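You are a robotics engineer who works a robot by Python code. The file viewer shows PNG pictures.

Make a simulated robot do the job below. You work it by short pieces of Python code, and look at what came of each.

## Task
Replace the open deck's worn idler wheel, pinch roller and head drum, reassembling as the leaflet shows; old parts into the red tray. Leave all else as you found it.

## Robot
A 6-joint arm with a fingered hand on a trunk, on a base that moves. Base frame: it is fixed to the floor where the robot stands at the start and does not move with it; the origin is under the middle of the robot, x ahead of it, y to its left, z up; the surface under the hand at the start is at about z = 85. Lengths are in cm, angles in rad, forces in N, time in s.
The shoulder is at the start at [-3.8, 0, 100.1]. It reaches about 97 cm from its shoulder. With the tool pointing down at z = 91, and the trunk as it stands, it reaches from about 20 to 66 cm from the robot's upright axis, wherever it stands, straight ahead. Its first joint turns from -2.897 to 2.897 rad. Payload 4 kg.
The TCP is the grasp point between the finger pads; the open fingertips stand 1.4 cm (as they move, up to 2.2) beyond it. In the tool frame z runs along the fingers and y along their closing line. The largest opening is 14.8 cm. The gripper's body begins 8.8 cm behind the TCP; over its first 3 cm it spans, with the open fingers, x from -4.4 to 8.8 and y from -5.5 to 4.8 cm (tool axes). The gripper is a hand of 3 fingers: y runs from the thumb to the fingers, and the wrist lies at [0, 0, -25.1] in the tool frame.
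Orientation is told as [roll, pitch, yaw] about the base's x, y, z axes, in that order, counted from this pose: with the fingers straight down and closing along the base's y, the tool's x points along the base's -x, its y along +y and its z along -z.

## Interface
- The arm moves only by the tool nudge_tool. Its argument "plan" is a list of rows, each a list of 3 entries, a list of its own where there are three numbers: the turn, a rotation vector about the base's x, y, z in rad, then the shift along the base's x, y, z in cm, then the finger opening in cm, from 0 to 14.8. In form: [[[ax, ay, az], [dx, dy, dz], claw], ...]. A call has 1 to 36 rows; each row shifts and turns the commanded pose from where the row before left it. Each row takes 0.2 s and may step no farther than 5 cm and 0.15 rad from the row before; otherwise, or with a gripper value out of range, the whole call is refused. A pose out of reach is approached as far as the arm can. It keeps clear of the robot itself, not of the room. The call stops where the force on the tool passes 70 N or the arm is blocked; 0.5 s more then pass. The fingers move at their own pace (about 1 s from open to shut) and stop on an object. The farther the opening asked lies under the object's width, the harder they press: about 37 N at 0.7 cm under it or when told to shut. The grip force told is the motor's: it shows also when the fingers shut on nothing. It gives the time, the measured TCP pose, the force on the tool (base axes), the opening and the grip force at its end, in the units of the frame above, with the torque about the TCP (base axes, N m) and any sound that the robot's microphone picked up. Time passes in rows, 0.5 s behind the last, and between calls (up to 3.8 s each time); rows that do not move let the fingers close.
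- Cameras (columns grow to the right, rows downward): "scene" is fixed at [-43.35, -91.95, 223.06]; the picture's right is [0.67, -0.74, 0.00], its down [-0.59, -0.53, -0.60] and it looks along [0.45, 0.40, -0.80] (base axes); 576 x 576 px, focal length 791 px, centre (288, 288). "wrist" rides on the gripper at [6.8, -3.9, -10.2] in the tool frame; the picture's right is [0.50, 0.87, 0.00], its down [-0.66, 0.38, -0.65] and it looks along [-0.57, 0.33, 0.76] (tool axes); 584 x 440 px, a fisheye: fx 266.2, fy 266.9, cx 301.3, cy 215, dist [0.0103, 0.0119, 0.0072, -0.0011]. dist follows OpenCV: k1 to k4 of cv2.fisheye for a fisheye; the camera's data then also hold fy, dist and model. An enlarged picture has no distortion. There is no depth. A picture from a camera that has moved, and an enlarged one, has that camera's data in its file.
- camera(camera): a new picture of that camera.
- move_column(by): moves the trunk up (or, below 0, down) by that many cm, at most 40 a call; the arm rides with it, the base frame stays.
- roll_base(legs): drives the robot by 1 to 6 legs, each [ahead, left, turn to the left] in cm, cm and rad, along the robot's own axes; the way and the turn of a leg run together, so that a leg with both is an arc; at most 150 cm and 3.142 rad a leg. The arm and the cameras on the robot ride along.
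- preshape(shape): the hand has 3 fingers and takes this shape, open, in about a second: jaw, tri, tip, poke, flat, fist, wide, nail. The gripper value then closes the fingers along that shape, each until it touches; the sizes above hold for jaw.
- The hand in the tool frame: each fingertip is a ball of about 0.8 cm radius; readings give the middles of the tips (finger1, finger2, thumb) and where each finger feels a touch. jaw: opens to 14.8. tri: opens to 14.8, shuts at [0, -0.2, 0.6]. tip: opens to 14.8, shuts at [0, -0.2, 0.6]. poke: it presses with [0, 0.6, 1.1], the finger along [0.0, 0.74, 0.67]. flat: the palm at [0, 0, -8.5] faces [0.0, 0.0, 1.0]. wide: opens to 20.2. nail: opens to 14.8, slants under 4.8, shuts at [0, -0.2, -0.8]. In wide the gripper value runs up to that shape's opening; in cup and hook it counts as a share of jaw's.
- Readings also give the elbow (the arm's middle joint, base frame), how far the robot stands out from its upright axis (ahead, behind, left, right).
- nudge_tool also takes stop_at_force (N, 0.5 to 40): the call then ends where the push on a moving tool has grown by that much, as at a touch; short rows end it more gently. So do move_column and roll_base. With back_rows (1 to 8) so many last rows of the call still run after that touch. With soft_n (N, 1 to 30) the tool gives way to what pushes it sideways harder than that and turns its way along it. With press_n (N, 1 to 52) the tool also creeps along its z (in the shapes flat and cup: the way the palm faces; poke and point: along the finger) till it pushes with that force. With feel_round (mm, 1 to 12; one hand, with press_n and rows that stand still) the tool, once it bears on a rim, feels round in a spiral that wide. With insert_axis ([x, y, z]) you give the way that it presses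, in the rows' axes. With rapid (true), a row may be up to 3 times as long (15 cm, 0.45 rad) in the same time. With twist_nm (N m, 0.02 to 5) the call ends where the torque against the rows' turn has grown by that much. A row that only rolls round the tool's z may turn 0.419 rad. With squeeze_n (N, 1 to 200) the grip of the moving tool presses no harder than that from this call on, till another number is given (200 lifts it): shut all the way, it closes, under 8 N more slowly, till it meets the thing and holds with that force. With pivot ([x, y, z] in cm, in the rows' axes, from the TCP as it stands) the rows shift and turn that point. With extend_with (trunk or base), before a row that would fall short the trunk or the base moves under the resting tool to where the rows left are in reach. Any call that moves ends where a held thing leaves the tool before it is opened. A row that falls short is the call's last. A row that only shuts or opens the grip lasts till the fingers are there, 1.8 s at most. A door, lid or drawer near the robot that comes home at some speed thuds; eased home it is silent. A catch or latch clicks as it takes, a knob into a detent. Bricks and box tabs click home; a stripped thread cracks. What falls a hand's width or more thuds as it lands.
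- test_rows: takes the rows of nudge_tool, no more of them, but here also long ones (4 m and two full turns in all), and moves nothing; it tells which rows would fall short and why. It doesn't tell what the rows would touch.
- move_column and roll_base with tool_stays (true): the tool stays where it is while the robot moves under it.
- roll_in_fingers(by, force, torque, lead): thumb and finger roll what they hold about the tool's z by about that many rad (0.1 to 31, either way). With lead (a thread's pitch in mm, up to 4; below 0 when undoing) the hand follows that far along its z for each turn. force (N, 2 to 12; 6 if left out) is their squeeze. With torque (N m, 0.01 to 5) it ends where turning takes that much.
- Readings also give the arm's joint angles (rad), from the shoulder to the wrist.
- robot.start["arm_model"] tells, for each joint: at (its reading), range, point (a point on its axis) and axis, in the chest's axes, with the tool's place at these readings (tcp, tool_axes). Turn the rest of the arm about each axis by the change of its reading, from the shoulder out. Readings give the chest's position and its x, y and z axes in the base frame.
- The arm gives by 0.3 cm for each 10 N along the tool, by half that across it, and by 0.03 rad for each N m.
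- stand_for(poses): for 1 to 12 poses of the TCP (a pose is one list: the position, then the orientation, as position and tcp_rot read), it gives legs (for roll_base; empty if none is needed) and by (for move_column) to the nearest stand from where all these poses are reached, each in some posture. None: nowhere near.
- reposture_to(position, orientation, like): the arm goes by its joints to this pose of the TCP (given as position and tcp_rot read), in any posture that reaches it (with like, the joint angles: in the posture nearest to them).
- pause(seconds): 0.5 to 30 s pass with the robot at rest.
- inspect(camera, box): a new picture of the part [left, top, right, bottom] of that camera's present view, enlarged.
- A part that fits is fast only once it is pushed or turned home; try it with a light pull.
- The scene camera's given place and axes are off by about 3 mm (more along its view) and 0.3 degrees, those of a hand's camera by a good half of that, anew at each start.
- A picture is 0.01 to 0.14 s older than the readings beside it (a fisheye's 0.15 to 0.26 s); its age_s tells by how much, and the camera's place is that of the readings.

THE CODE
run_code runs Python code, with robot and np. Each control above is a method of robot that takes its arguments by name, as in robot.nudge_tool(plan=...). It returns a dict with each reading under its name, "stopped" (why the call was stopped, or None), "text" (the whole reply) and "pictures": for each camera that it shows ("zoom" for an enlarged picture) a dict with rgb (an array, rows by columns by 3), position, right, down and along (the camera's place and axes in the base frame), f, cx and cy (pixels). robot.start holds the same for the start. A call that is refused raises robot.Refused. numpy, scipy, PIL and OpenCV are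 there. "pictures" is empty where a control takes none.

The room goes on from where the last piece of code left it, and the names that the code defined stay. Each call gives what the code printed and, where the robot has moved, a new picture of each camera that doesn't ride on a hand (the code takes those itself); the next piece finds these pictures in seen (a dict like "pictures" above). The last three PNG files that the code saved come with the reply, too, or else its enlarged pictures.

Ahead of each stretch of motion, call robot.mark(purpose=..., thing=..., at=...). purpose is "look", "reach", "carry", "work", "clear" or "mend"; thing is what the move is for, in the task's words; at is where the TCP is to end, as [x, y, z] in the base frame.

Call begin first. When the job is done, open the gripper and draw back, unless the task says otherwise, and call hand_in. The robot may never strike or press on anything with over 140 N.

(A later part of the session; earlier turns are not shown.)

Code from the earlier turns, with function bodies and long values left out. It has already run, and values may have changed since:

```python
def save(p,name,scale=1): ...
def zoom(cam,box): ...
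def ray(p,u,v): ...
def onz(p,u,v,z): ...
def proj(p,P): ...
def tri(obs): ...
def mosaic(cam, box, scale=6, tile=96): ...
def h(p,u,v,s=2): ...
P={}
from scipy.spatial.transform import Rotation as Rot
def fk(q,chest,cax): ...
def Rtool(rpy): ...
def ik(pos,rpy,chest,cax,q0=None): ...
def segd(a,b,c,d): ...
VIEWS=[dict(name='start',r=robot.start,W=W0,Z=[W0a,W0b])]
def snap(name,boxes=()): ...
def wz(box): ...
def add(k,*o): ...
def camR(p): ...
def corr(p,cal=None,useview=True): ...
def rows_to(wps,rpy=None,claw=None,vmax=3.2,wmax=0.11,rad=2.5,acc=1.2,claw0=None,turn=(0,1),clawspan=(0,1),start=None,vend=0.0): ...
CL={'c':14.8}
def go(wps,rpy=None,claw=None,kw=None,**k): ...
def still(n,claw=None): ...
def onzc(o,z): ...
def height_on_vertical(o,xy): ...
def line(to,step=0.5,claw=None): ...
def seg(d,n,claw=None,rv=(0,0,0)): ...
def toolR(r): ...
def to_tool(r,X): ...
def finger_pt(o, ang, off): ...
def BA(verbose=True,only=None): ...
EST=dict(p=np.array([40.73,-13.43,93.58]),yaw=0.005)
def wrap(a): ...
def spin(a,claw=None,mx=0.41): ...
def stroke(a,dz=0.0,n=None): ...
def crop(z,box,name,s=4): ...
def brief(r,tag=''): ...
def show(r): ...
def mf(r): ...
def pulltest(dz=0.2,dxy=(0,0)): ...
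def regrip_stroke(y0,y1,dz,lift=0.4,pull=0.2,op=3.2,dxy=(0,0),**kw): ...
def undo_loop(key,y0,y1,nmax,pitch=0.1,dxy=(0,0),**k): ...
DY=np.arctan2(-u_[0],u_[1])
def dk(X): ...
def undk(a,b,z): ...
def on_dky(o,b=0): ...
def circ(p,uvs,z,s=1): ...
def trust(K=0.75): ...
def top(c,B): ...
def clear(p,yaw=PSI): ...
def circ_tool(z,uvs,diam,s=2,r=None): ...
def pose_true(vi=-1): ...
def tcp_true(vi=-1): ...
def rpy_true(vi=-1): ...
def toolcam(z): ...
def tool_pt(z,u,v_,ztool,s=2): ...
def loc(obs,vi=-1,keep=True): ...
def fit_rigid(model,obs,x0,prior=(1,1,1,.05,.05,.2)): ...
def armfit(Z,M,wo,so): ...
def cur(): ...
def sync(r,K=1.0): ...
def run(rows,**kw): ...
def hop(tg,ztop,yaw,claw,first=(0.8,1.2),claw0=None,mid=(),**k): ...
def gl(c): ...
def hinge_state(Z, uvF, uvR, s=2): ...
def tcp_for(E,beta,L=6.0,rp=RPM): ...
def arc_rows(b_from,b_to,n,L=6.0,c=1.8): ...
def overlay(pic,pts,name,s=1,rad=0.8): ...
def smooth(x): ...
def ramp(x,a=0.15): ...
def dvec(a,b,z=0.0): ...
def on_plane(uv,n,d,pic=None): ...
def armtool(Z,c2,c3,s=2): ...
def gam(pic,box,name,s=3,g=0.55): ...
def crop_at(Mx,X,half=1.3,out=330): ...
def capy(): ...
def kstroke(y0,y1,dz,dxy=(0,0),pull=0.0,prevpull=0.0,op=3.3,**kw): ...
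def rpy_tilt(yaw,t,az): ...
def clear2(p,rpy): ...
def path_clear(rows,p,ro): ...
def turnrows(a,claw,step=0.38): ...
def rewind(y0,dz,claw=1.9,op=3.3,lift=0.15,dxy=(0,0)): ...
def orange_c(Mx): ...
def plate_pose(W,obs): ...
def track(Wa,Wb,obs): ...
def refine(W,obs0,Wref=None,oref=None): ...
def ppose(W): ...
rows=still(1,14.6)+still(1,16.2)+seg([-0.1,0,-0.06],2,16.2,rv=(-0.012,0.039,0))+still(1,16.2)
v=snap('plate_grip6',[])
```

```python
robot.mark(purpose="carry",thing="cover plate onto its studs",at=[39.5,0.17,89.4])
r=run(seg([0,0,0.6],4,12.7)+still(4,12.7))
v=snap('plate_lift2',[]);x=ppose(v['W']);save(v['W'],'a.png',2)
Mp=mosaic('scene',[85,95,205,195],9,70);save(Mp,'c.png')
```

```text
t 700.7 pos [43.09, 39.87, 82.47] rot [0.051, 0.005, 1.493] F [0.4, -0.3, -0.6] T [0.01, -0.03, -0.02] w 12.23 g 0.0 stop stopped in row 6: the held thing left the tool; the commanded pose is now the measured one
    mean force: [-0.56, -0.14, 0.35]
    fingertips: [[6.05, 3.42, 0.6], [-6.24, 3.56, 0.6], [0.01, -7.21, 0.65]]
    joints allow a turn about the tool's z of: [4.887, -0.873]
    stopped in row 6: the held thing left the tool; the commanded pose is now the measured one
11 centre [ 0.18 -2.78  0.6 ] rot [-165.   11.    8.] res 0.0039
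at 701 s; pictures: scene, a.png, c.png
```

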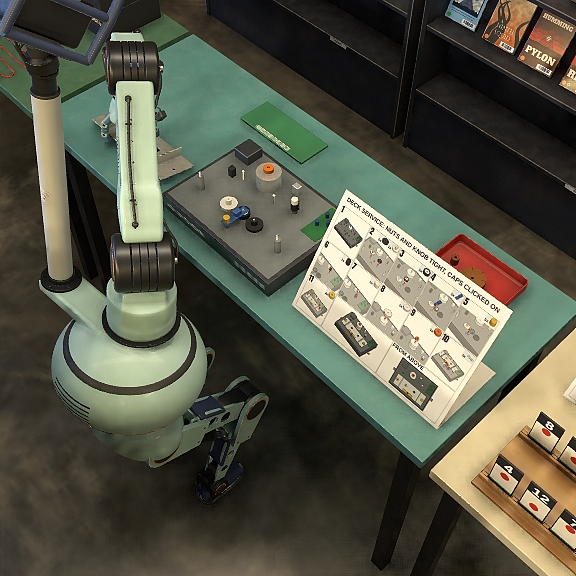

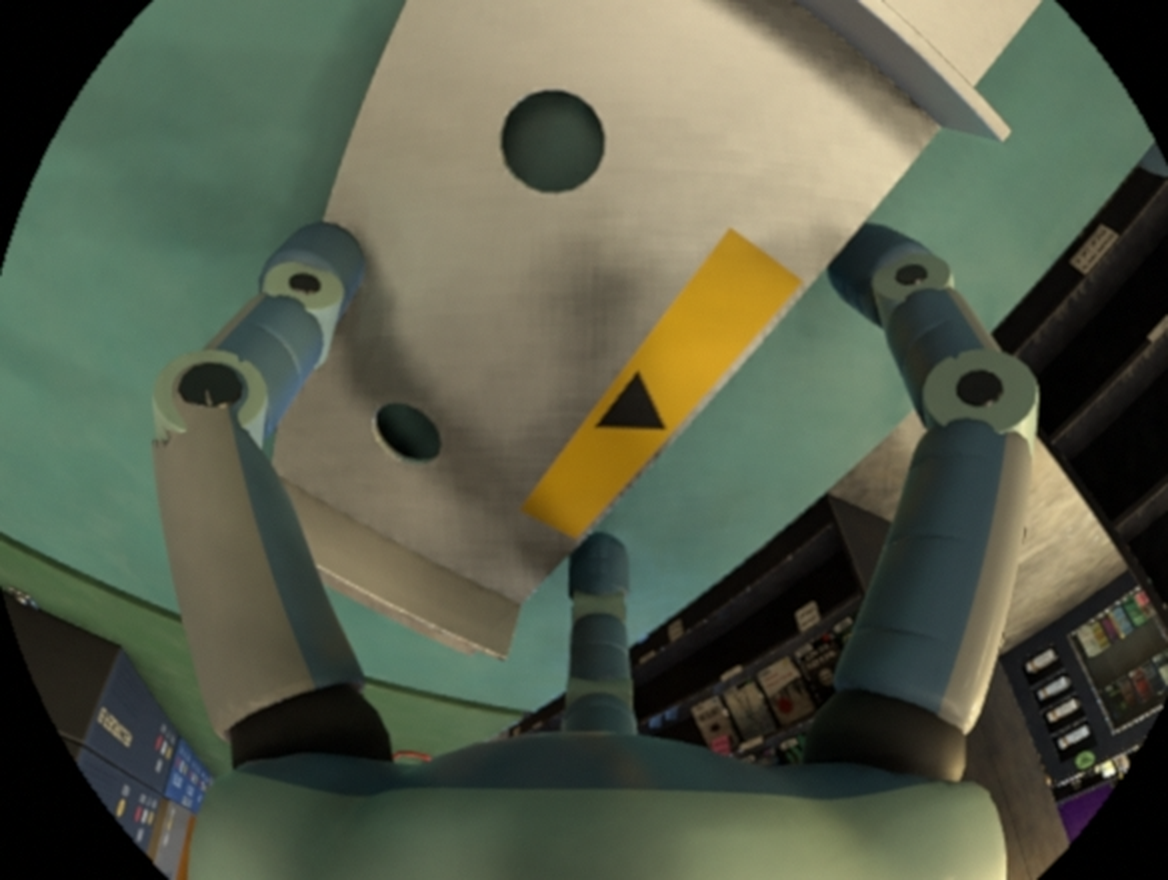

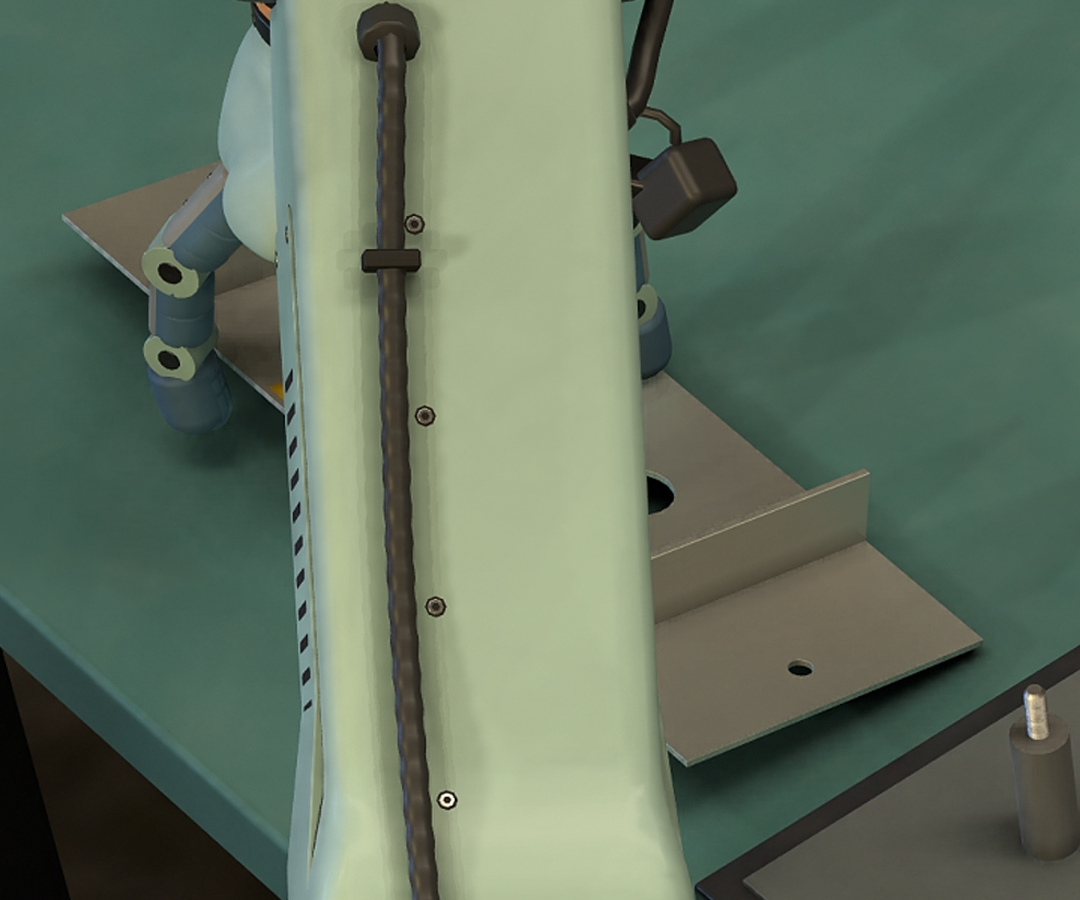

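```python
robot.mark(purpose="mend",thing="cover plate: let it lie flat again",at=[43.2,39.8,82.5])
r=run(seg([0.1,0,0.15],1,13.8)+seg([0.1,0,0.1],1,15.2)+still(3,16.6))
v=snap('plate_open5',[]);x=ppose(v['W']);print(EST);save(v['W'],'a.png',2)
Mp=mosaic('scene',[85,95,205,195],9,70);save(Mp,'c.png')
z=zoom('wrist',[245,40,325,120]);save(z,'b.png',1.2)
```

```text
t 702.3 pos [43.25, 39.85, 82.82] rot [0.052, 0.002, 1.493] F [0.6, 0.7, 0.1] T [-0.02, 0.0, 0.02] w 16.63 g 0.0 stop None
    mean force: [-0.03, 0.01, -0.2]
    fingertips: [[7.91, 4.52, 0.05], [-7.73, 4.54, 0.11], [-0.02, -9.04, 0.03]]
    joints allow a turn about the tool's z of: [4.887, -0.873]
10 centre [ 0.17 -2.37  0.89] rot [39.  7. 13.] res 0.0041
{'p': array([43.27, 39.86, 82.76]), 'yaw': np.float64(1.493), 'tilt': array([0.05, 0.  ])}
at 702 s; pictures: scene, a.png, c.png, b.png
```

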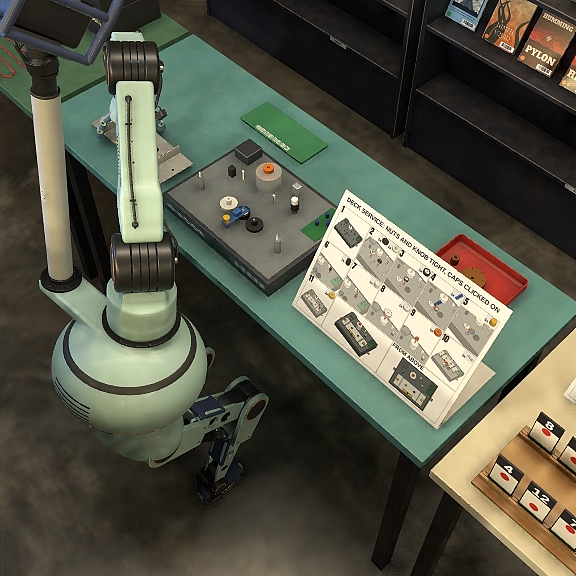

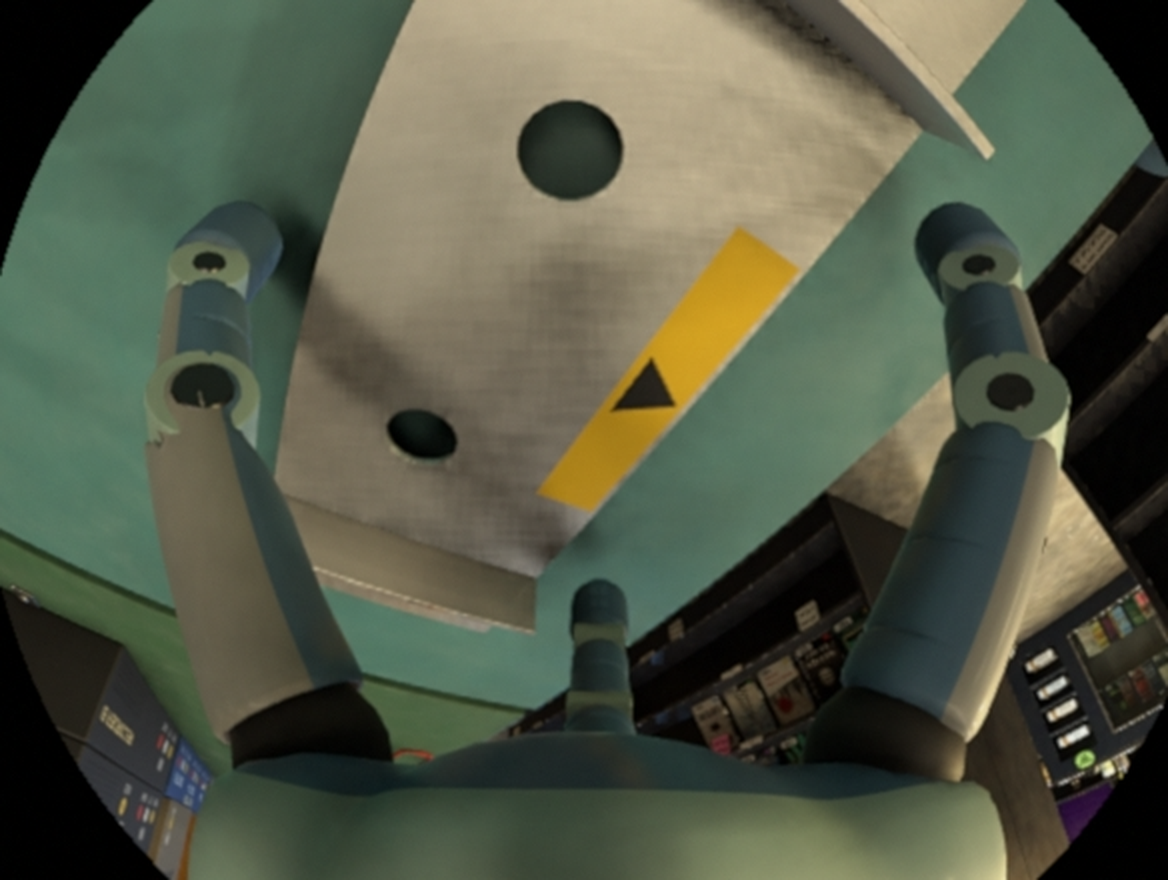

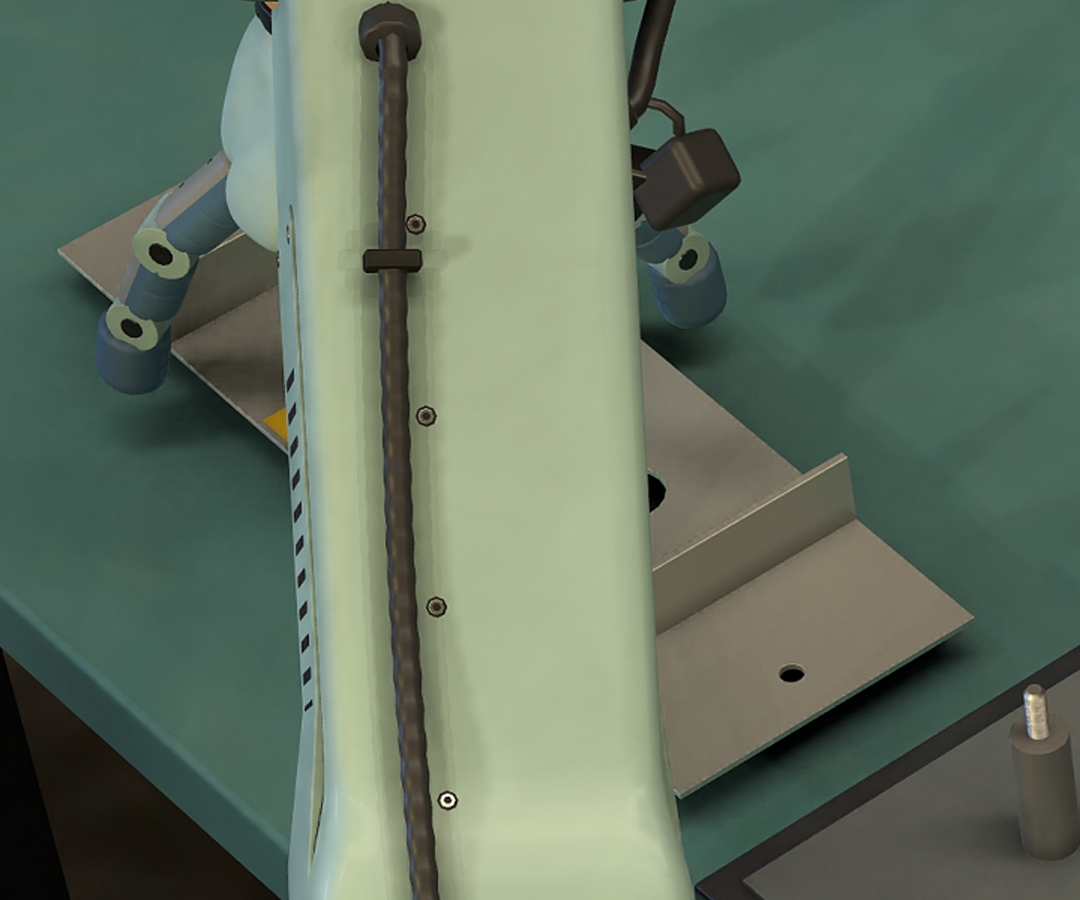

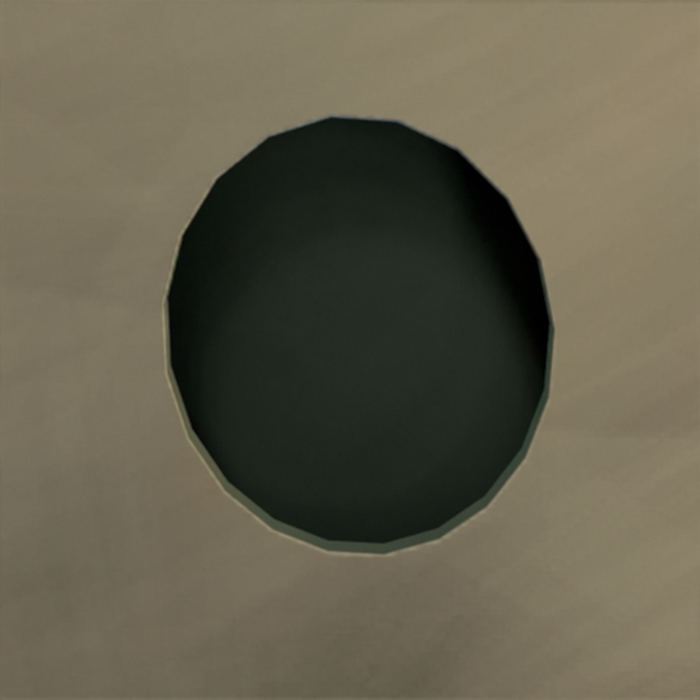

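```python
robot.mark(purpose="mend",thing="cover plate: grip it firmly",at=[43.5,39.85,82.0])
Rn=Rtool([0.052,0.003,1.493]);d=Rn@np.array([-0.02,-0.27,0.77]);print(d)
r=run(seg(d,2,16.6,rv=(0,0,-0.012))+still(1,16.6),squeeze_n=16)
v=snap('plate_open6',[]);x=ppose(v['W'])
r=run(still(4,12.0),squeeze_n=16)
v=snap('plate_grip7',[]);x=ppose(v['W']);save(v['W'],'a.png',2)
```

```text
[ 0.23 -0.   -0.78]
t 703.0 pos [43.4, 39.7, 81.95] rot [0.052, 0.005, 1.482] F [-0.3, 0.5, 0.0] T [0.01, -0.02, 0.01] w 16.63 g 0.1 stop None
    fingertips: [[7.91, 4.52, 0.05], [-7.73, 4.54, 0.11], [-0.02, -9.04, 0.03]]
    joints allow a turn about the tool's z of: [4.887, -0.873]
11 centre [ 0.16 -2.14  0.29] rot [34.  4.  3.] res 0.0039
t 705.1 pos [43.47, 39.89, 82.17] rot [0.042, 0.002, 1.484] F [0.5, 0.2, 1.9] T [-0.01, -0.16, 0.01] w 10.07 g 1.7 stop None
    mean force: [-0.4, -0.09, 1.77]
    fingertips: [[4.74, 2.82, 0.67], [-4.83, 2.94, 0.68], [0.03, -6.3, 0.58]]
    touch: [-, -, [0.01, -6.13, 1.16]]
    joints allow a turn about the tool's z of: [4.887, -0.873]
9 centre [ 0.14 -2.58  0.14] rot [-265.   48.  -22.] res 0.0158
at 705 s; pictures: scene, a.png
```

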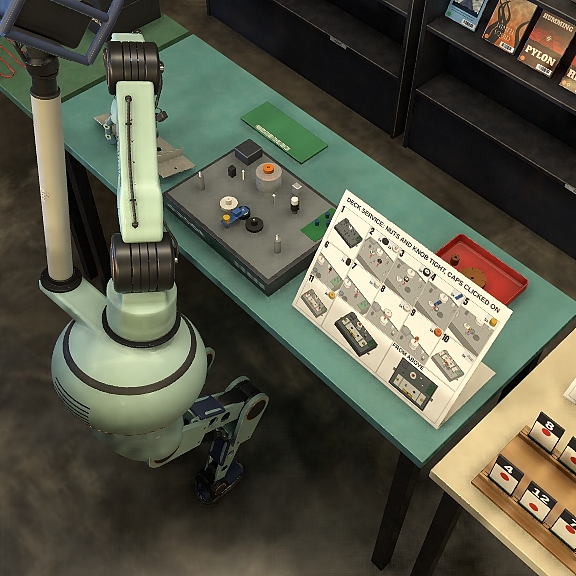

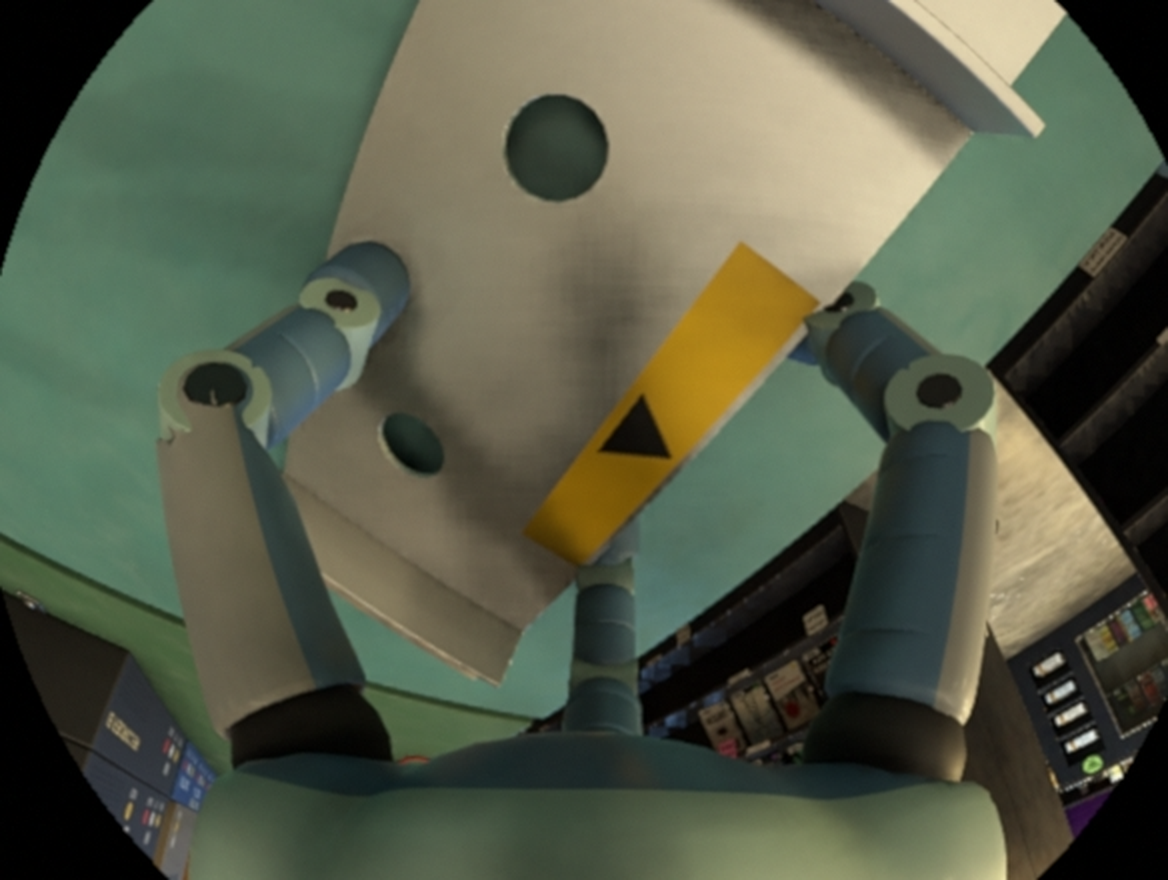

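```python
robot.mark(purpose="mend",thing="cover plate: let it lie flat again",at=[43.6,39.85,83.0])
r=run(seg([0.05,0,0.1],1,11.2)+seg([0.05,0,0.15],1,12.5)+seg([0.05,0,0.15],1,13.8)+seg([0.05,0,0.2],1,15.2)+still(3,16.6))
v=snap('plate_open7',[]);x=ppose(v['W']);print(EST);save(v['W'],'a.png',2)
Mp=mosaic('scene',[85,95,205,195],9,70);save(Mp,'c.png')
z=zoom('wrist',[245,35,325,115]);z['view']=len(VIEWS)-1;save(z,'b.png',2);ZH=z
```

```text
t 707.5 pos [43.7, 39.74, 82.6] rot [0.051, 0.003, 1.484] F [0.1, 0.1, 0.0] T [0.02, 0.02, -0.03] w 16.6 g 0.0 stop None
    mean force: [-0.06, -0.09, -0.16]
    fingertips: [[7.86, 4.5, 0.14], [-7.77, 4.48, 0.13], [0.0, -9.04, 0.01]]
    joints allow a turn about the tool's z of: [4.887, -0.873]
10 centre [ 0.19 -2.72  0.75] rot [-202.    9.  -12.] res 0.0044
{'p': array([43.68, 39.8 , 82.63]), 'yaw': np.float64(1.483064), 'tilt': array([0.05, 0.  ])}
at 708 s; pictures: scene, a.png, c.png, b.png
```

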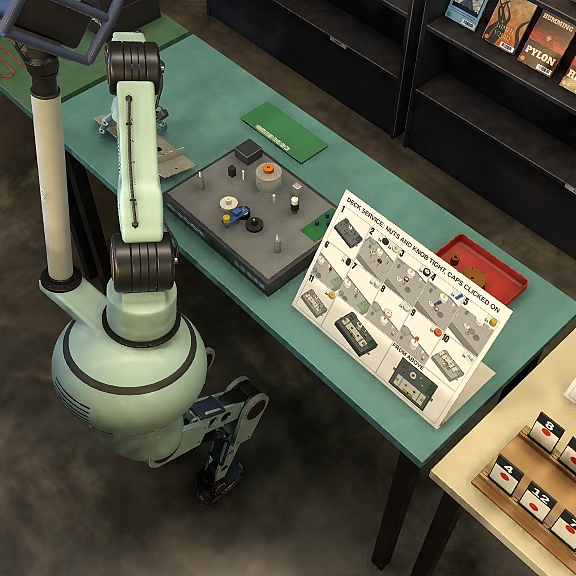

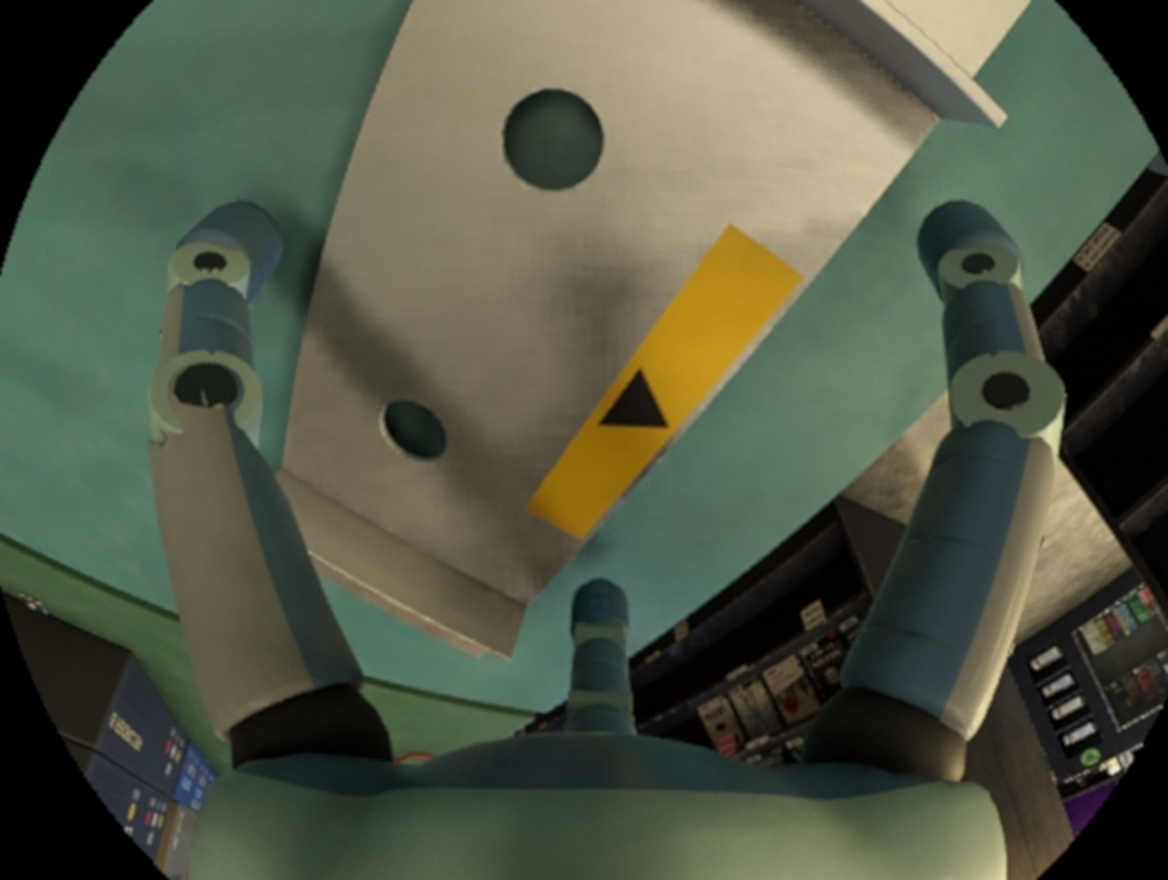

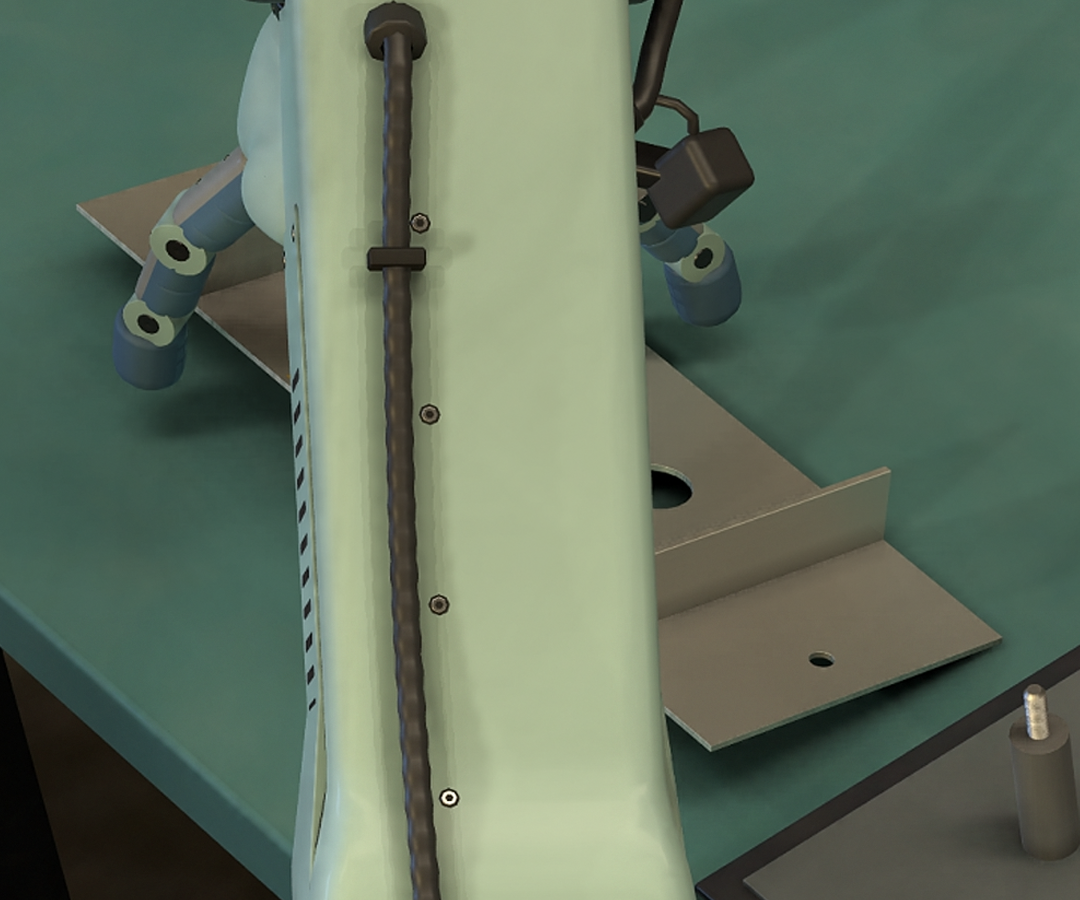

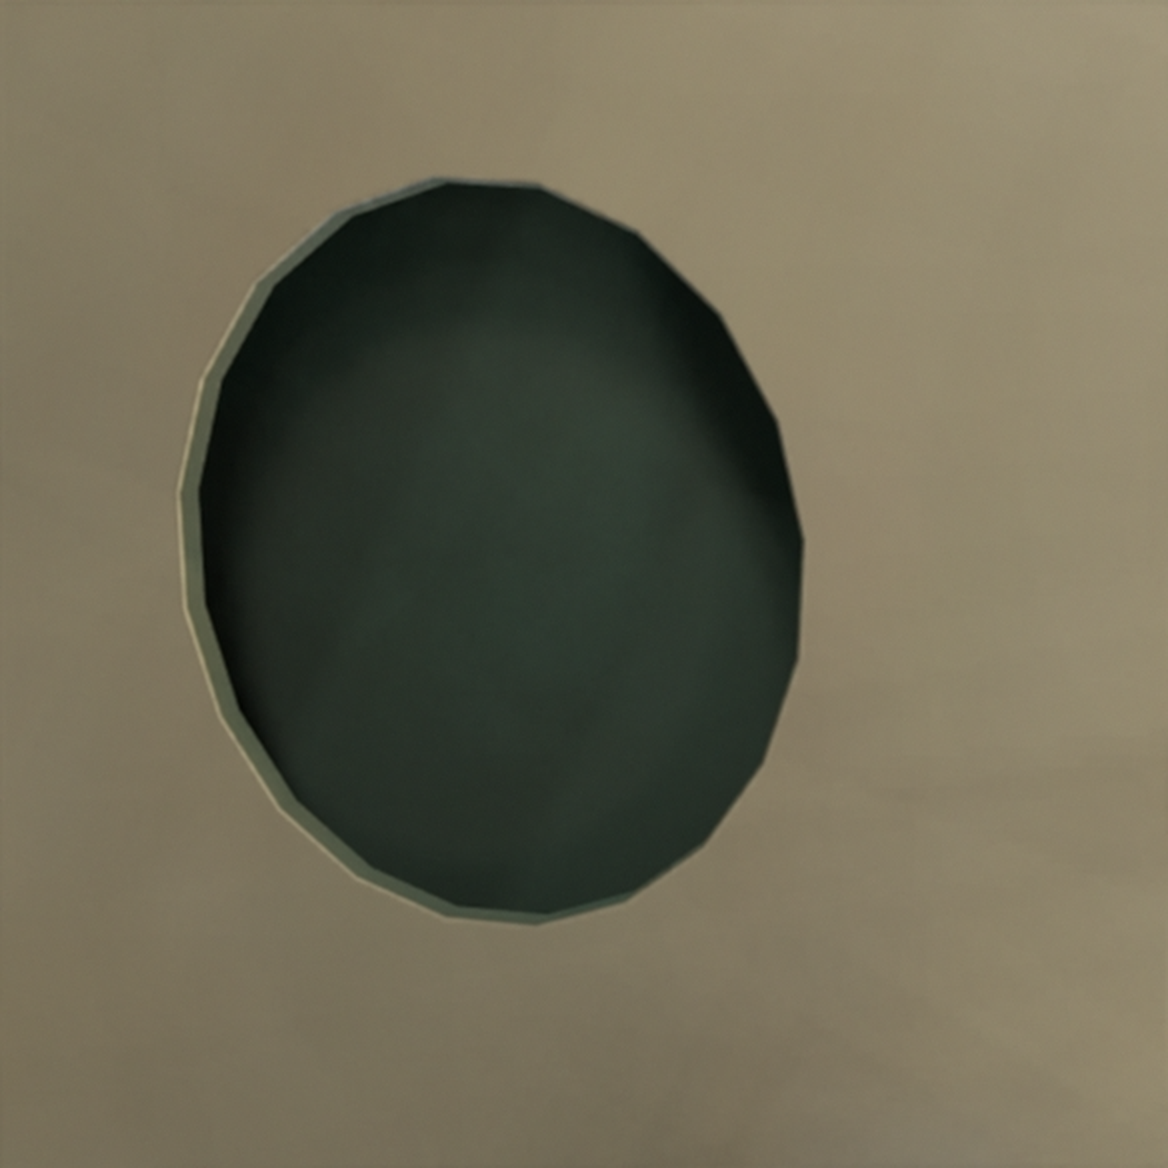

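```python
C0_=np.array([(P['nutR'][0]+P['nutL'][0])/2,(P['nutR'][1]+P['nutL'][1])/2,89.37]);RT0=Rtool([0,0,DY+np.pi/2])
Rp_t=Rot.from_rotvec(x[3:]).as_matrix();nrm=Rp_t[:,2];q=toolcam(ZH)
vs=[(433,178),(540,184),(638,233),(721,314),(777,419),(804,541),(799,658),(764,764),(706,844),(627,902),(535,925),(444,916),(358,879),(280,810),(220,716),(184,607),(178,494),(201,379),(255,286),(334,215)]
X=[]
for u,v_ in vs:
    d=ray(q,(u+.5)/2-.5,(v_+.5)/2-.5);t_=((x[:3]-q['position'])@nrm)/(d@nrm);X.append(Rp_t.T@(q['position']+t_*d-x[:3]))
X=np.array(X);c=X.mean(0);print('hole centre in plate',c,'radius',np.linalg.norm(X-c,axis=1).mean(),np.linalg.norm(X-c,axis=1).std())
print('holes',RT0.T@(P['holeR']-C0_),RT0.T@(P['holeL']-C0_),'front',RT0.T@(P['plateFR']-C0_),'rear',RT0.T@(P['plateBR']-C0_))
# plate in the base frame
Rh=Rtool([0.051,0.003,1.484]);Rb=Rh@Rot.from_rotvec([0.015,-0.010,0]).as_matrix()@Rp_t;cb=EST['p']+Rh@(x[:3]+[-0.19*0,0,0.05])
print('centre',cb,'normal',-Rb[:,2],'long axis',Rb[:,0])
for nm,a in (('FR',[15.2,5.17,0]),('BR',[15.2,-5.17,0]),('FL',[-15.2,5.17,0])): 
    Y=cb+Rb@np.array(a);print(nm,Y,proj(corr(Mp),Y))
print('scene: FR (711,747) BR (1001,637) FL (76,206)')
```

```text
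hole centre in plate [ 4.51 -0.97  0.  ] radius 1.1053153677680398 0.0043499963628865525
holes [ 4.51 -0.98  0.01] [-4.49 -0.97  0.01] front [15.19  5.15 -0.  ] rear [15.17 -5.21  0.  ]
centre [46.33 39.38 81.69] normal [ 0.24 -0.02  0.97] long axis [-0.07 -1.    0.  ]
FR [40.19 24.59 82.92] [708.37 750.12]
BR [50.21 23.84 80.48] [997.97 637.97]
FL [42.45 54.91 82.9 ] [ 67.72 214.22]
scene: FR (711,747) BR (1001,637) FL (76,206)
at 708 s; pictures: none, as the robot has not moved
```

```python
RG=Rb@Rot.from_rotvec([0,0,np.pi]).as_matrix()     # tool axes for the window grip
def rpy_of(Rm):
    return Rot.from_matrix(Rm@Rtool([0,0,0]).T).as_euler('xyz')
rpG=rpy_of(RG);print('grip rpy',rpG,Rtool(rpG)-RG)
tcpG=cb+np.array([0.07,0.05,0])+Rb@np.array([0,1.63,-0.25]);hov=tcpG-RG[:,2]*2.3;print(tcpG,hov)
def turn_path(wps,rpy1,yaw_total,claw,n,rad,clawspan=(0,1),turn=(0,1)):
    """n rows: flowing path, yaw turned evenly by yaw_total, lean blended in the base frame"""
    p,ro=cur()
    for vm in np.arange(4.0,0.2,-0.01):
        rr=rows_to(wps,None,claw,rad=rad,vmax=vm,acc=min(1.0,vm*0.7),clawspan=clawspan)
        if len(rr)>=n: break
    n=len(rr)
    R0_=Rot.from_euler('xyz',ro);R1_=Rot.from_euler('xyz',rpy1)
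    l0=(R0_*Rot.from_rotvec([0,0,-ro[2]])).as_rotvec();l1=(R1_*Rot.from_rotvec([0,0,-(ro[2]+yaw_total)])).as_rotvec()
    s=np.clip((np.arange(n+1)/n-turn[0])/(turn[1]-turn[0]),0,1);sl=3*s**2-2*s**3
    Rs=[Rot.from_rotvec(l0+(l1-l0)*sl[i])*Rot.from_rotvec([0,0,ro[2]+yaw_total*s[i]]) for i in range(n+1)]
    return [[(Rs[i+1]*Rs[i].inv()).as_rotvec().tolist(),rr[i][1],rr[i][2]] for i in range(n)]
p,ro=cur()
up=hov-RG[:,2]*4.5
rows=turn_path([[p[0],p[1],89.0],up,hov],rpG,rpG[2]-ro[2],8.15,30,[1.0,1.0],clawspan=(0.25,0.65),turn=(0.2,0.93))
print(len(rows),max(np.linalg.norm(x_[0]) for x_ in rows))
# lowest fingertip along the way, against the plate's ribs
Rr=Rot.from_euler('xyz',ro);pp_=p.copy()
for i,x_ in enumerate(rows):
    Rr=Rot.from_rotvec(x_[0])*Rr;pp_=pp_+x_[1];Rm=Rr.as_matrix()@Rtool([0,0,0]);rt=x_[2]/2+0.8
    T=[Rb.T@(pp_+Rm@np.array([rt*np.cos(a),rt*np.sin(a),0.6])-cb) for a in np.radians([30,150,270])]
    if i%2: print(i,np.round(T,1).tolist())
print(robot.test_rows(plan=rows)['text'])
```

```text
grip rpy [-0.24 -0.   -1.65] [[-0.  0. -0.]
 [-0.  0.  0.]
 [ 0. -0.  0.]]
[44.88 39.54 82.32] [45.42 39.5  84.55]
30 0.14340294791271643
1 [[7.6, 7.4, 0.5], [-8.2, 7.2, 0.5], [-0.1, -6.1, -2.0]]
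3 [[7.6, 7.6, -0.3], [-8.2, 7.4, -0.3], [-0.1, -5.9, -2.9]]
5 [[7.6, 7.9, -1.2], [-8.2, 7.6, -1.2], [-0.1, -5.7, -3.7]]
7 [[5.9, 9.9, -1.7], [-8.9, 5.4, -2.5], [2.4, -4.9, -4.5]]
9 [[3.5, 11.0, -2.5], [-8.4, 3.2, -3.9], [4.3, -3.0, -5.0]]
11 [[1.1, 11.2, -3.5], [-7.3, 1.4, -5.0], [5.5, -0.9, -5.4]]
13 [[-0.9, 10.7, -4.6], [-5.7, 0.0, -6.0], [6.0, 1.3, -5.9]]
15 [[-2.5, 9.0, -5.5], [-3.9, -1.5, -6.6], [5.9, 2.6, -6.2]]
17 [[-3.5, 6.7, -5.9], [-2.1, -2.5, -6.7], [5.2, 3.3, -6.2]]
19 [[-4.1, 4.5, -5.9], [-0.5, -3.2, -6.3], [4.3, 3.8, -6.0]]
21 [[-4.7, 3.1, -5.2], [0.9, -3.2, -5.4], [3.6, 4.8, -5.1]]
23 [[-4.9, 1.7, -4.3], [2.2, -2.7, -4.4], [2.5, 5.7, -4.3]]
25 [[-4.8, 0.3, -3.4], [3.4, -1.9, -3.4], [1.3, 6.3, -3.4]]
27 [[-4.3, -0.9, -2.5], [4.2, -0.9, -2.5], [-0.1, 6.4, -2.5]]
29 [[-4.3, -0.9, -2.0], [4.2, -0.9, -2.0], [-0.1, 6.4, -2.0]]
every row is in reach
fingertips at the last pose, as now bent (base frame): [[50.4, 47.1, 83.4], [49.2, 31.5, 83.4], [36.6, 40.3, 86.7]]
at 708 s; pictures: scene
```

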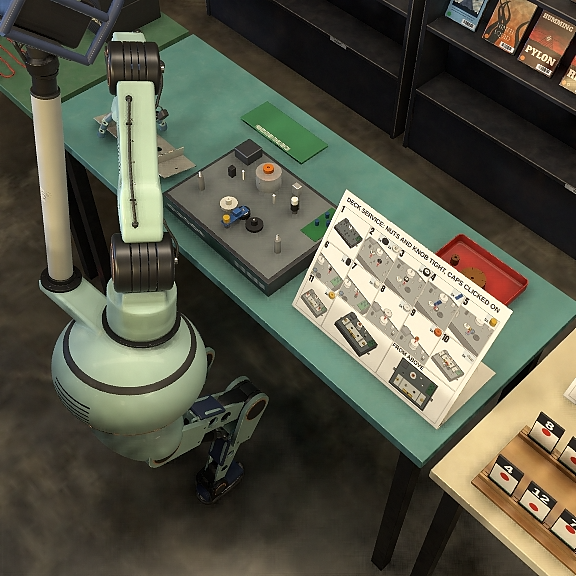

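```python
robot.mark(purpose="reach",thing="cover plate, by its two windows and front edge",at=[float(a) for a in tcpG])
p,ro=cur()
first=seg([0,0,0.9],1,16.6)+seg([0,0,1.7],1,16.6)+seg([0,0,1.7],1,16.0)
EST['p']=p+[0,0,4.3];CL['c']=16.0
rows=turn_path([[p[0]+0.5,p[1],89.0],up,hov],rpG,rpG[2]-ro[2],8.15,24,[1.0,1.0],clawspan=(0.0,0.45),turn=(0.0,0.96))
EST['p']=p;CL['c']=16.6
rows=first+rows;print(len(rows),max(np.linalg.norm(x_[0]) for x_ in rows))
Rr=Rot.from_euler('xyz',ro);pp_=p.copy();dmin=9
for i,x_ in enumerate(rows):
    Rr=Rot.from_rotvec(x_[0])*Rr;pp_=pp_+x_[1];Rm=Rr.as_matrix()@Rtool([0,0,0]);rt=x_[2]/2+0.8
    for a in np.radians([30,150,270]):
        T=Rb.T@(pp_+Rm@np.array([rt*np.cos(a),rt*np.sin(a),0.6])-cb)
        dmin=min(dmin,np.linalg.norm([max(abs(abs(T[0])-9.65)-0.15,0),max(abs(T[1])-5.17,0),max(-2.4-T[2],0)]))
print('nearest rib',dmin)
if dmin>1.4 and max(np.linalg.norm(x_[0]) for x_ in rows)<0.15:
    r=run(rows+still(1,8.15))
    v=snap('win_hover',[[150,40,450,340]]);save(v['W'],'a.png',2);save(v['Z'][0],'b.png',2);print(EST)
    Mp=mosaic('scene',[85,95,205,195],9,70);save(Mp,'c.png')
```

```text
27 0.1363094542347699
nearest rib 2.2061804725597924
t 713.3 pos [45.61, 39.49, 84.53] rot [-0.24, 0.001, -1.649] F [-0.8, -0.1, -1.2] T [0.02, -0.02, -0.04] w 8.09 g 0.0 stop None
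    fingertips: [[4.21, 2.56, 0.58], [-4.17, 2.43, 0.58], [0.0, -4.87, 0.6]]
    joints allow a turn about the tool's z of: [2.094, -3.84]
{'p': array([45.5 , 39.5 , 84.54]), 'yaw': np.float64(-1.6234819739555317), 'tilt': array([-0.24,  0.  ])}
at 713 s; pictures: scene, a.png, b.png, c.png
```

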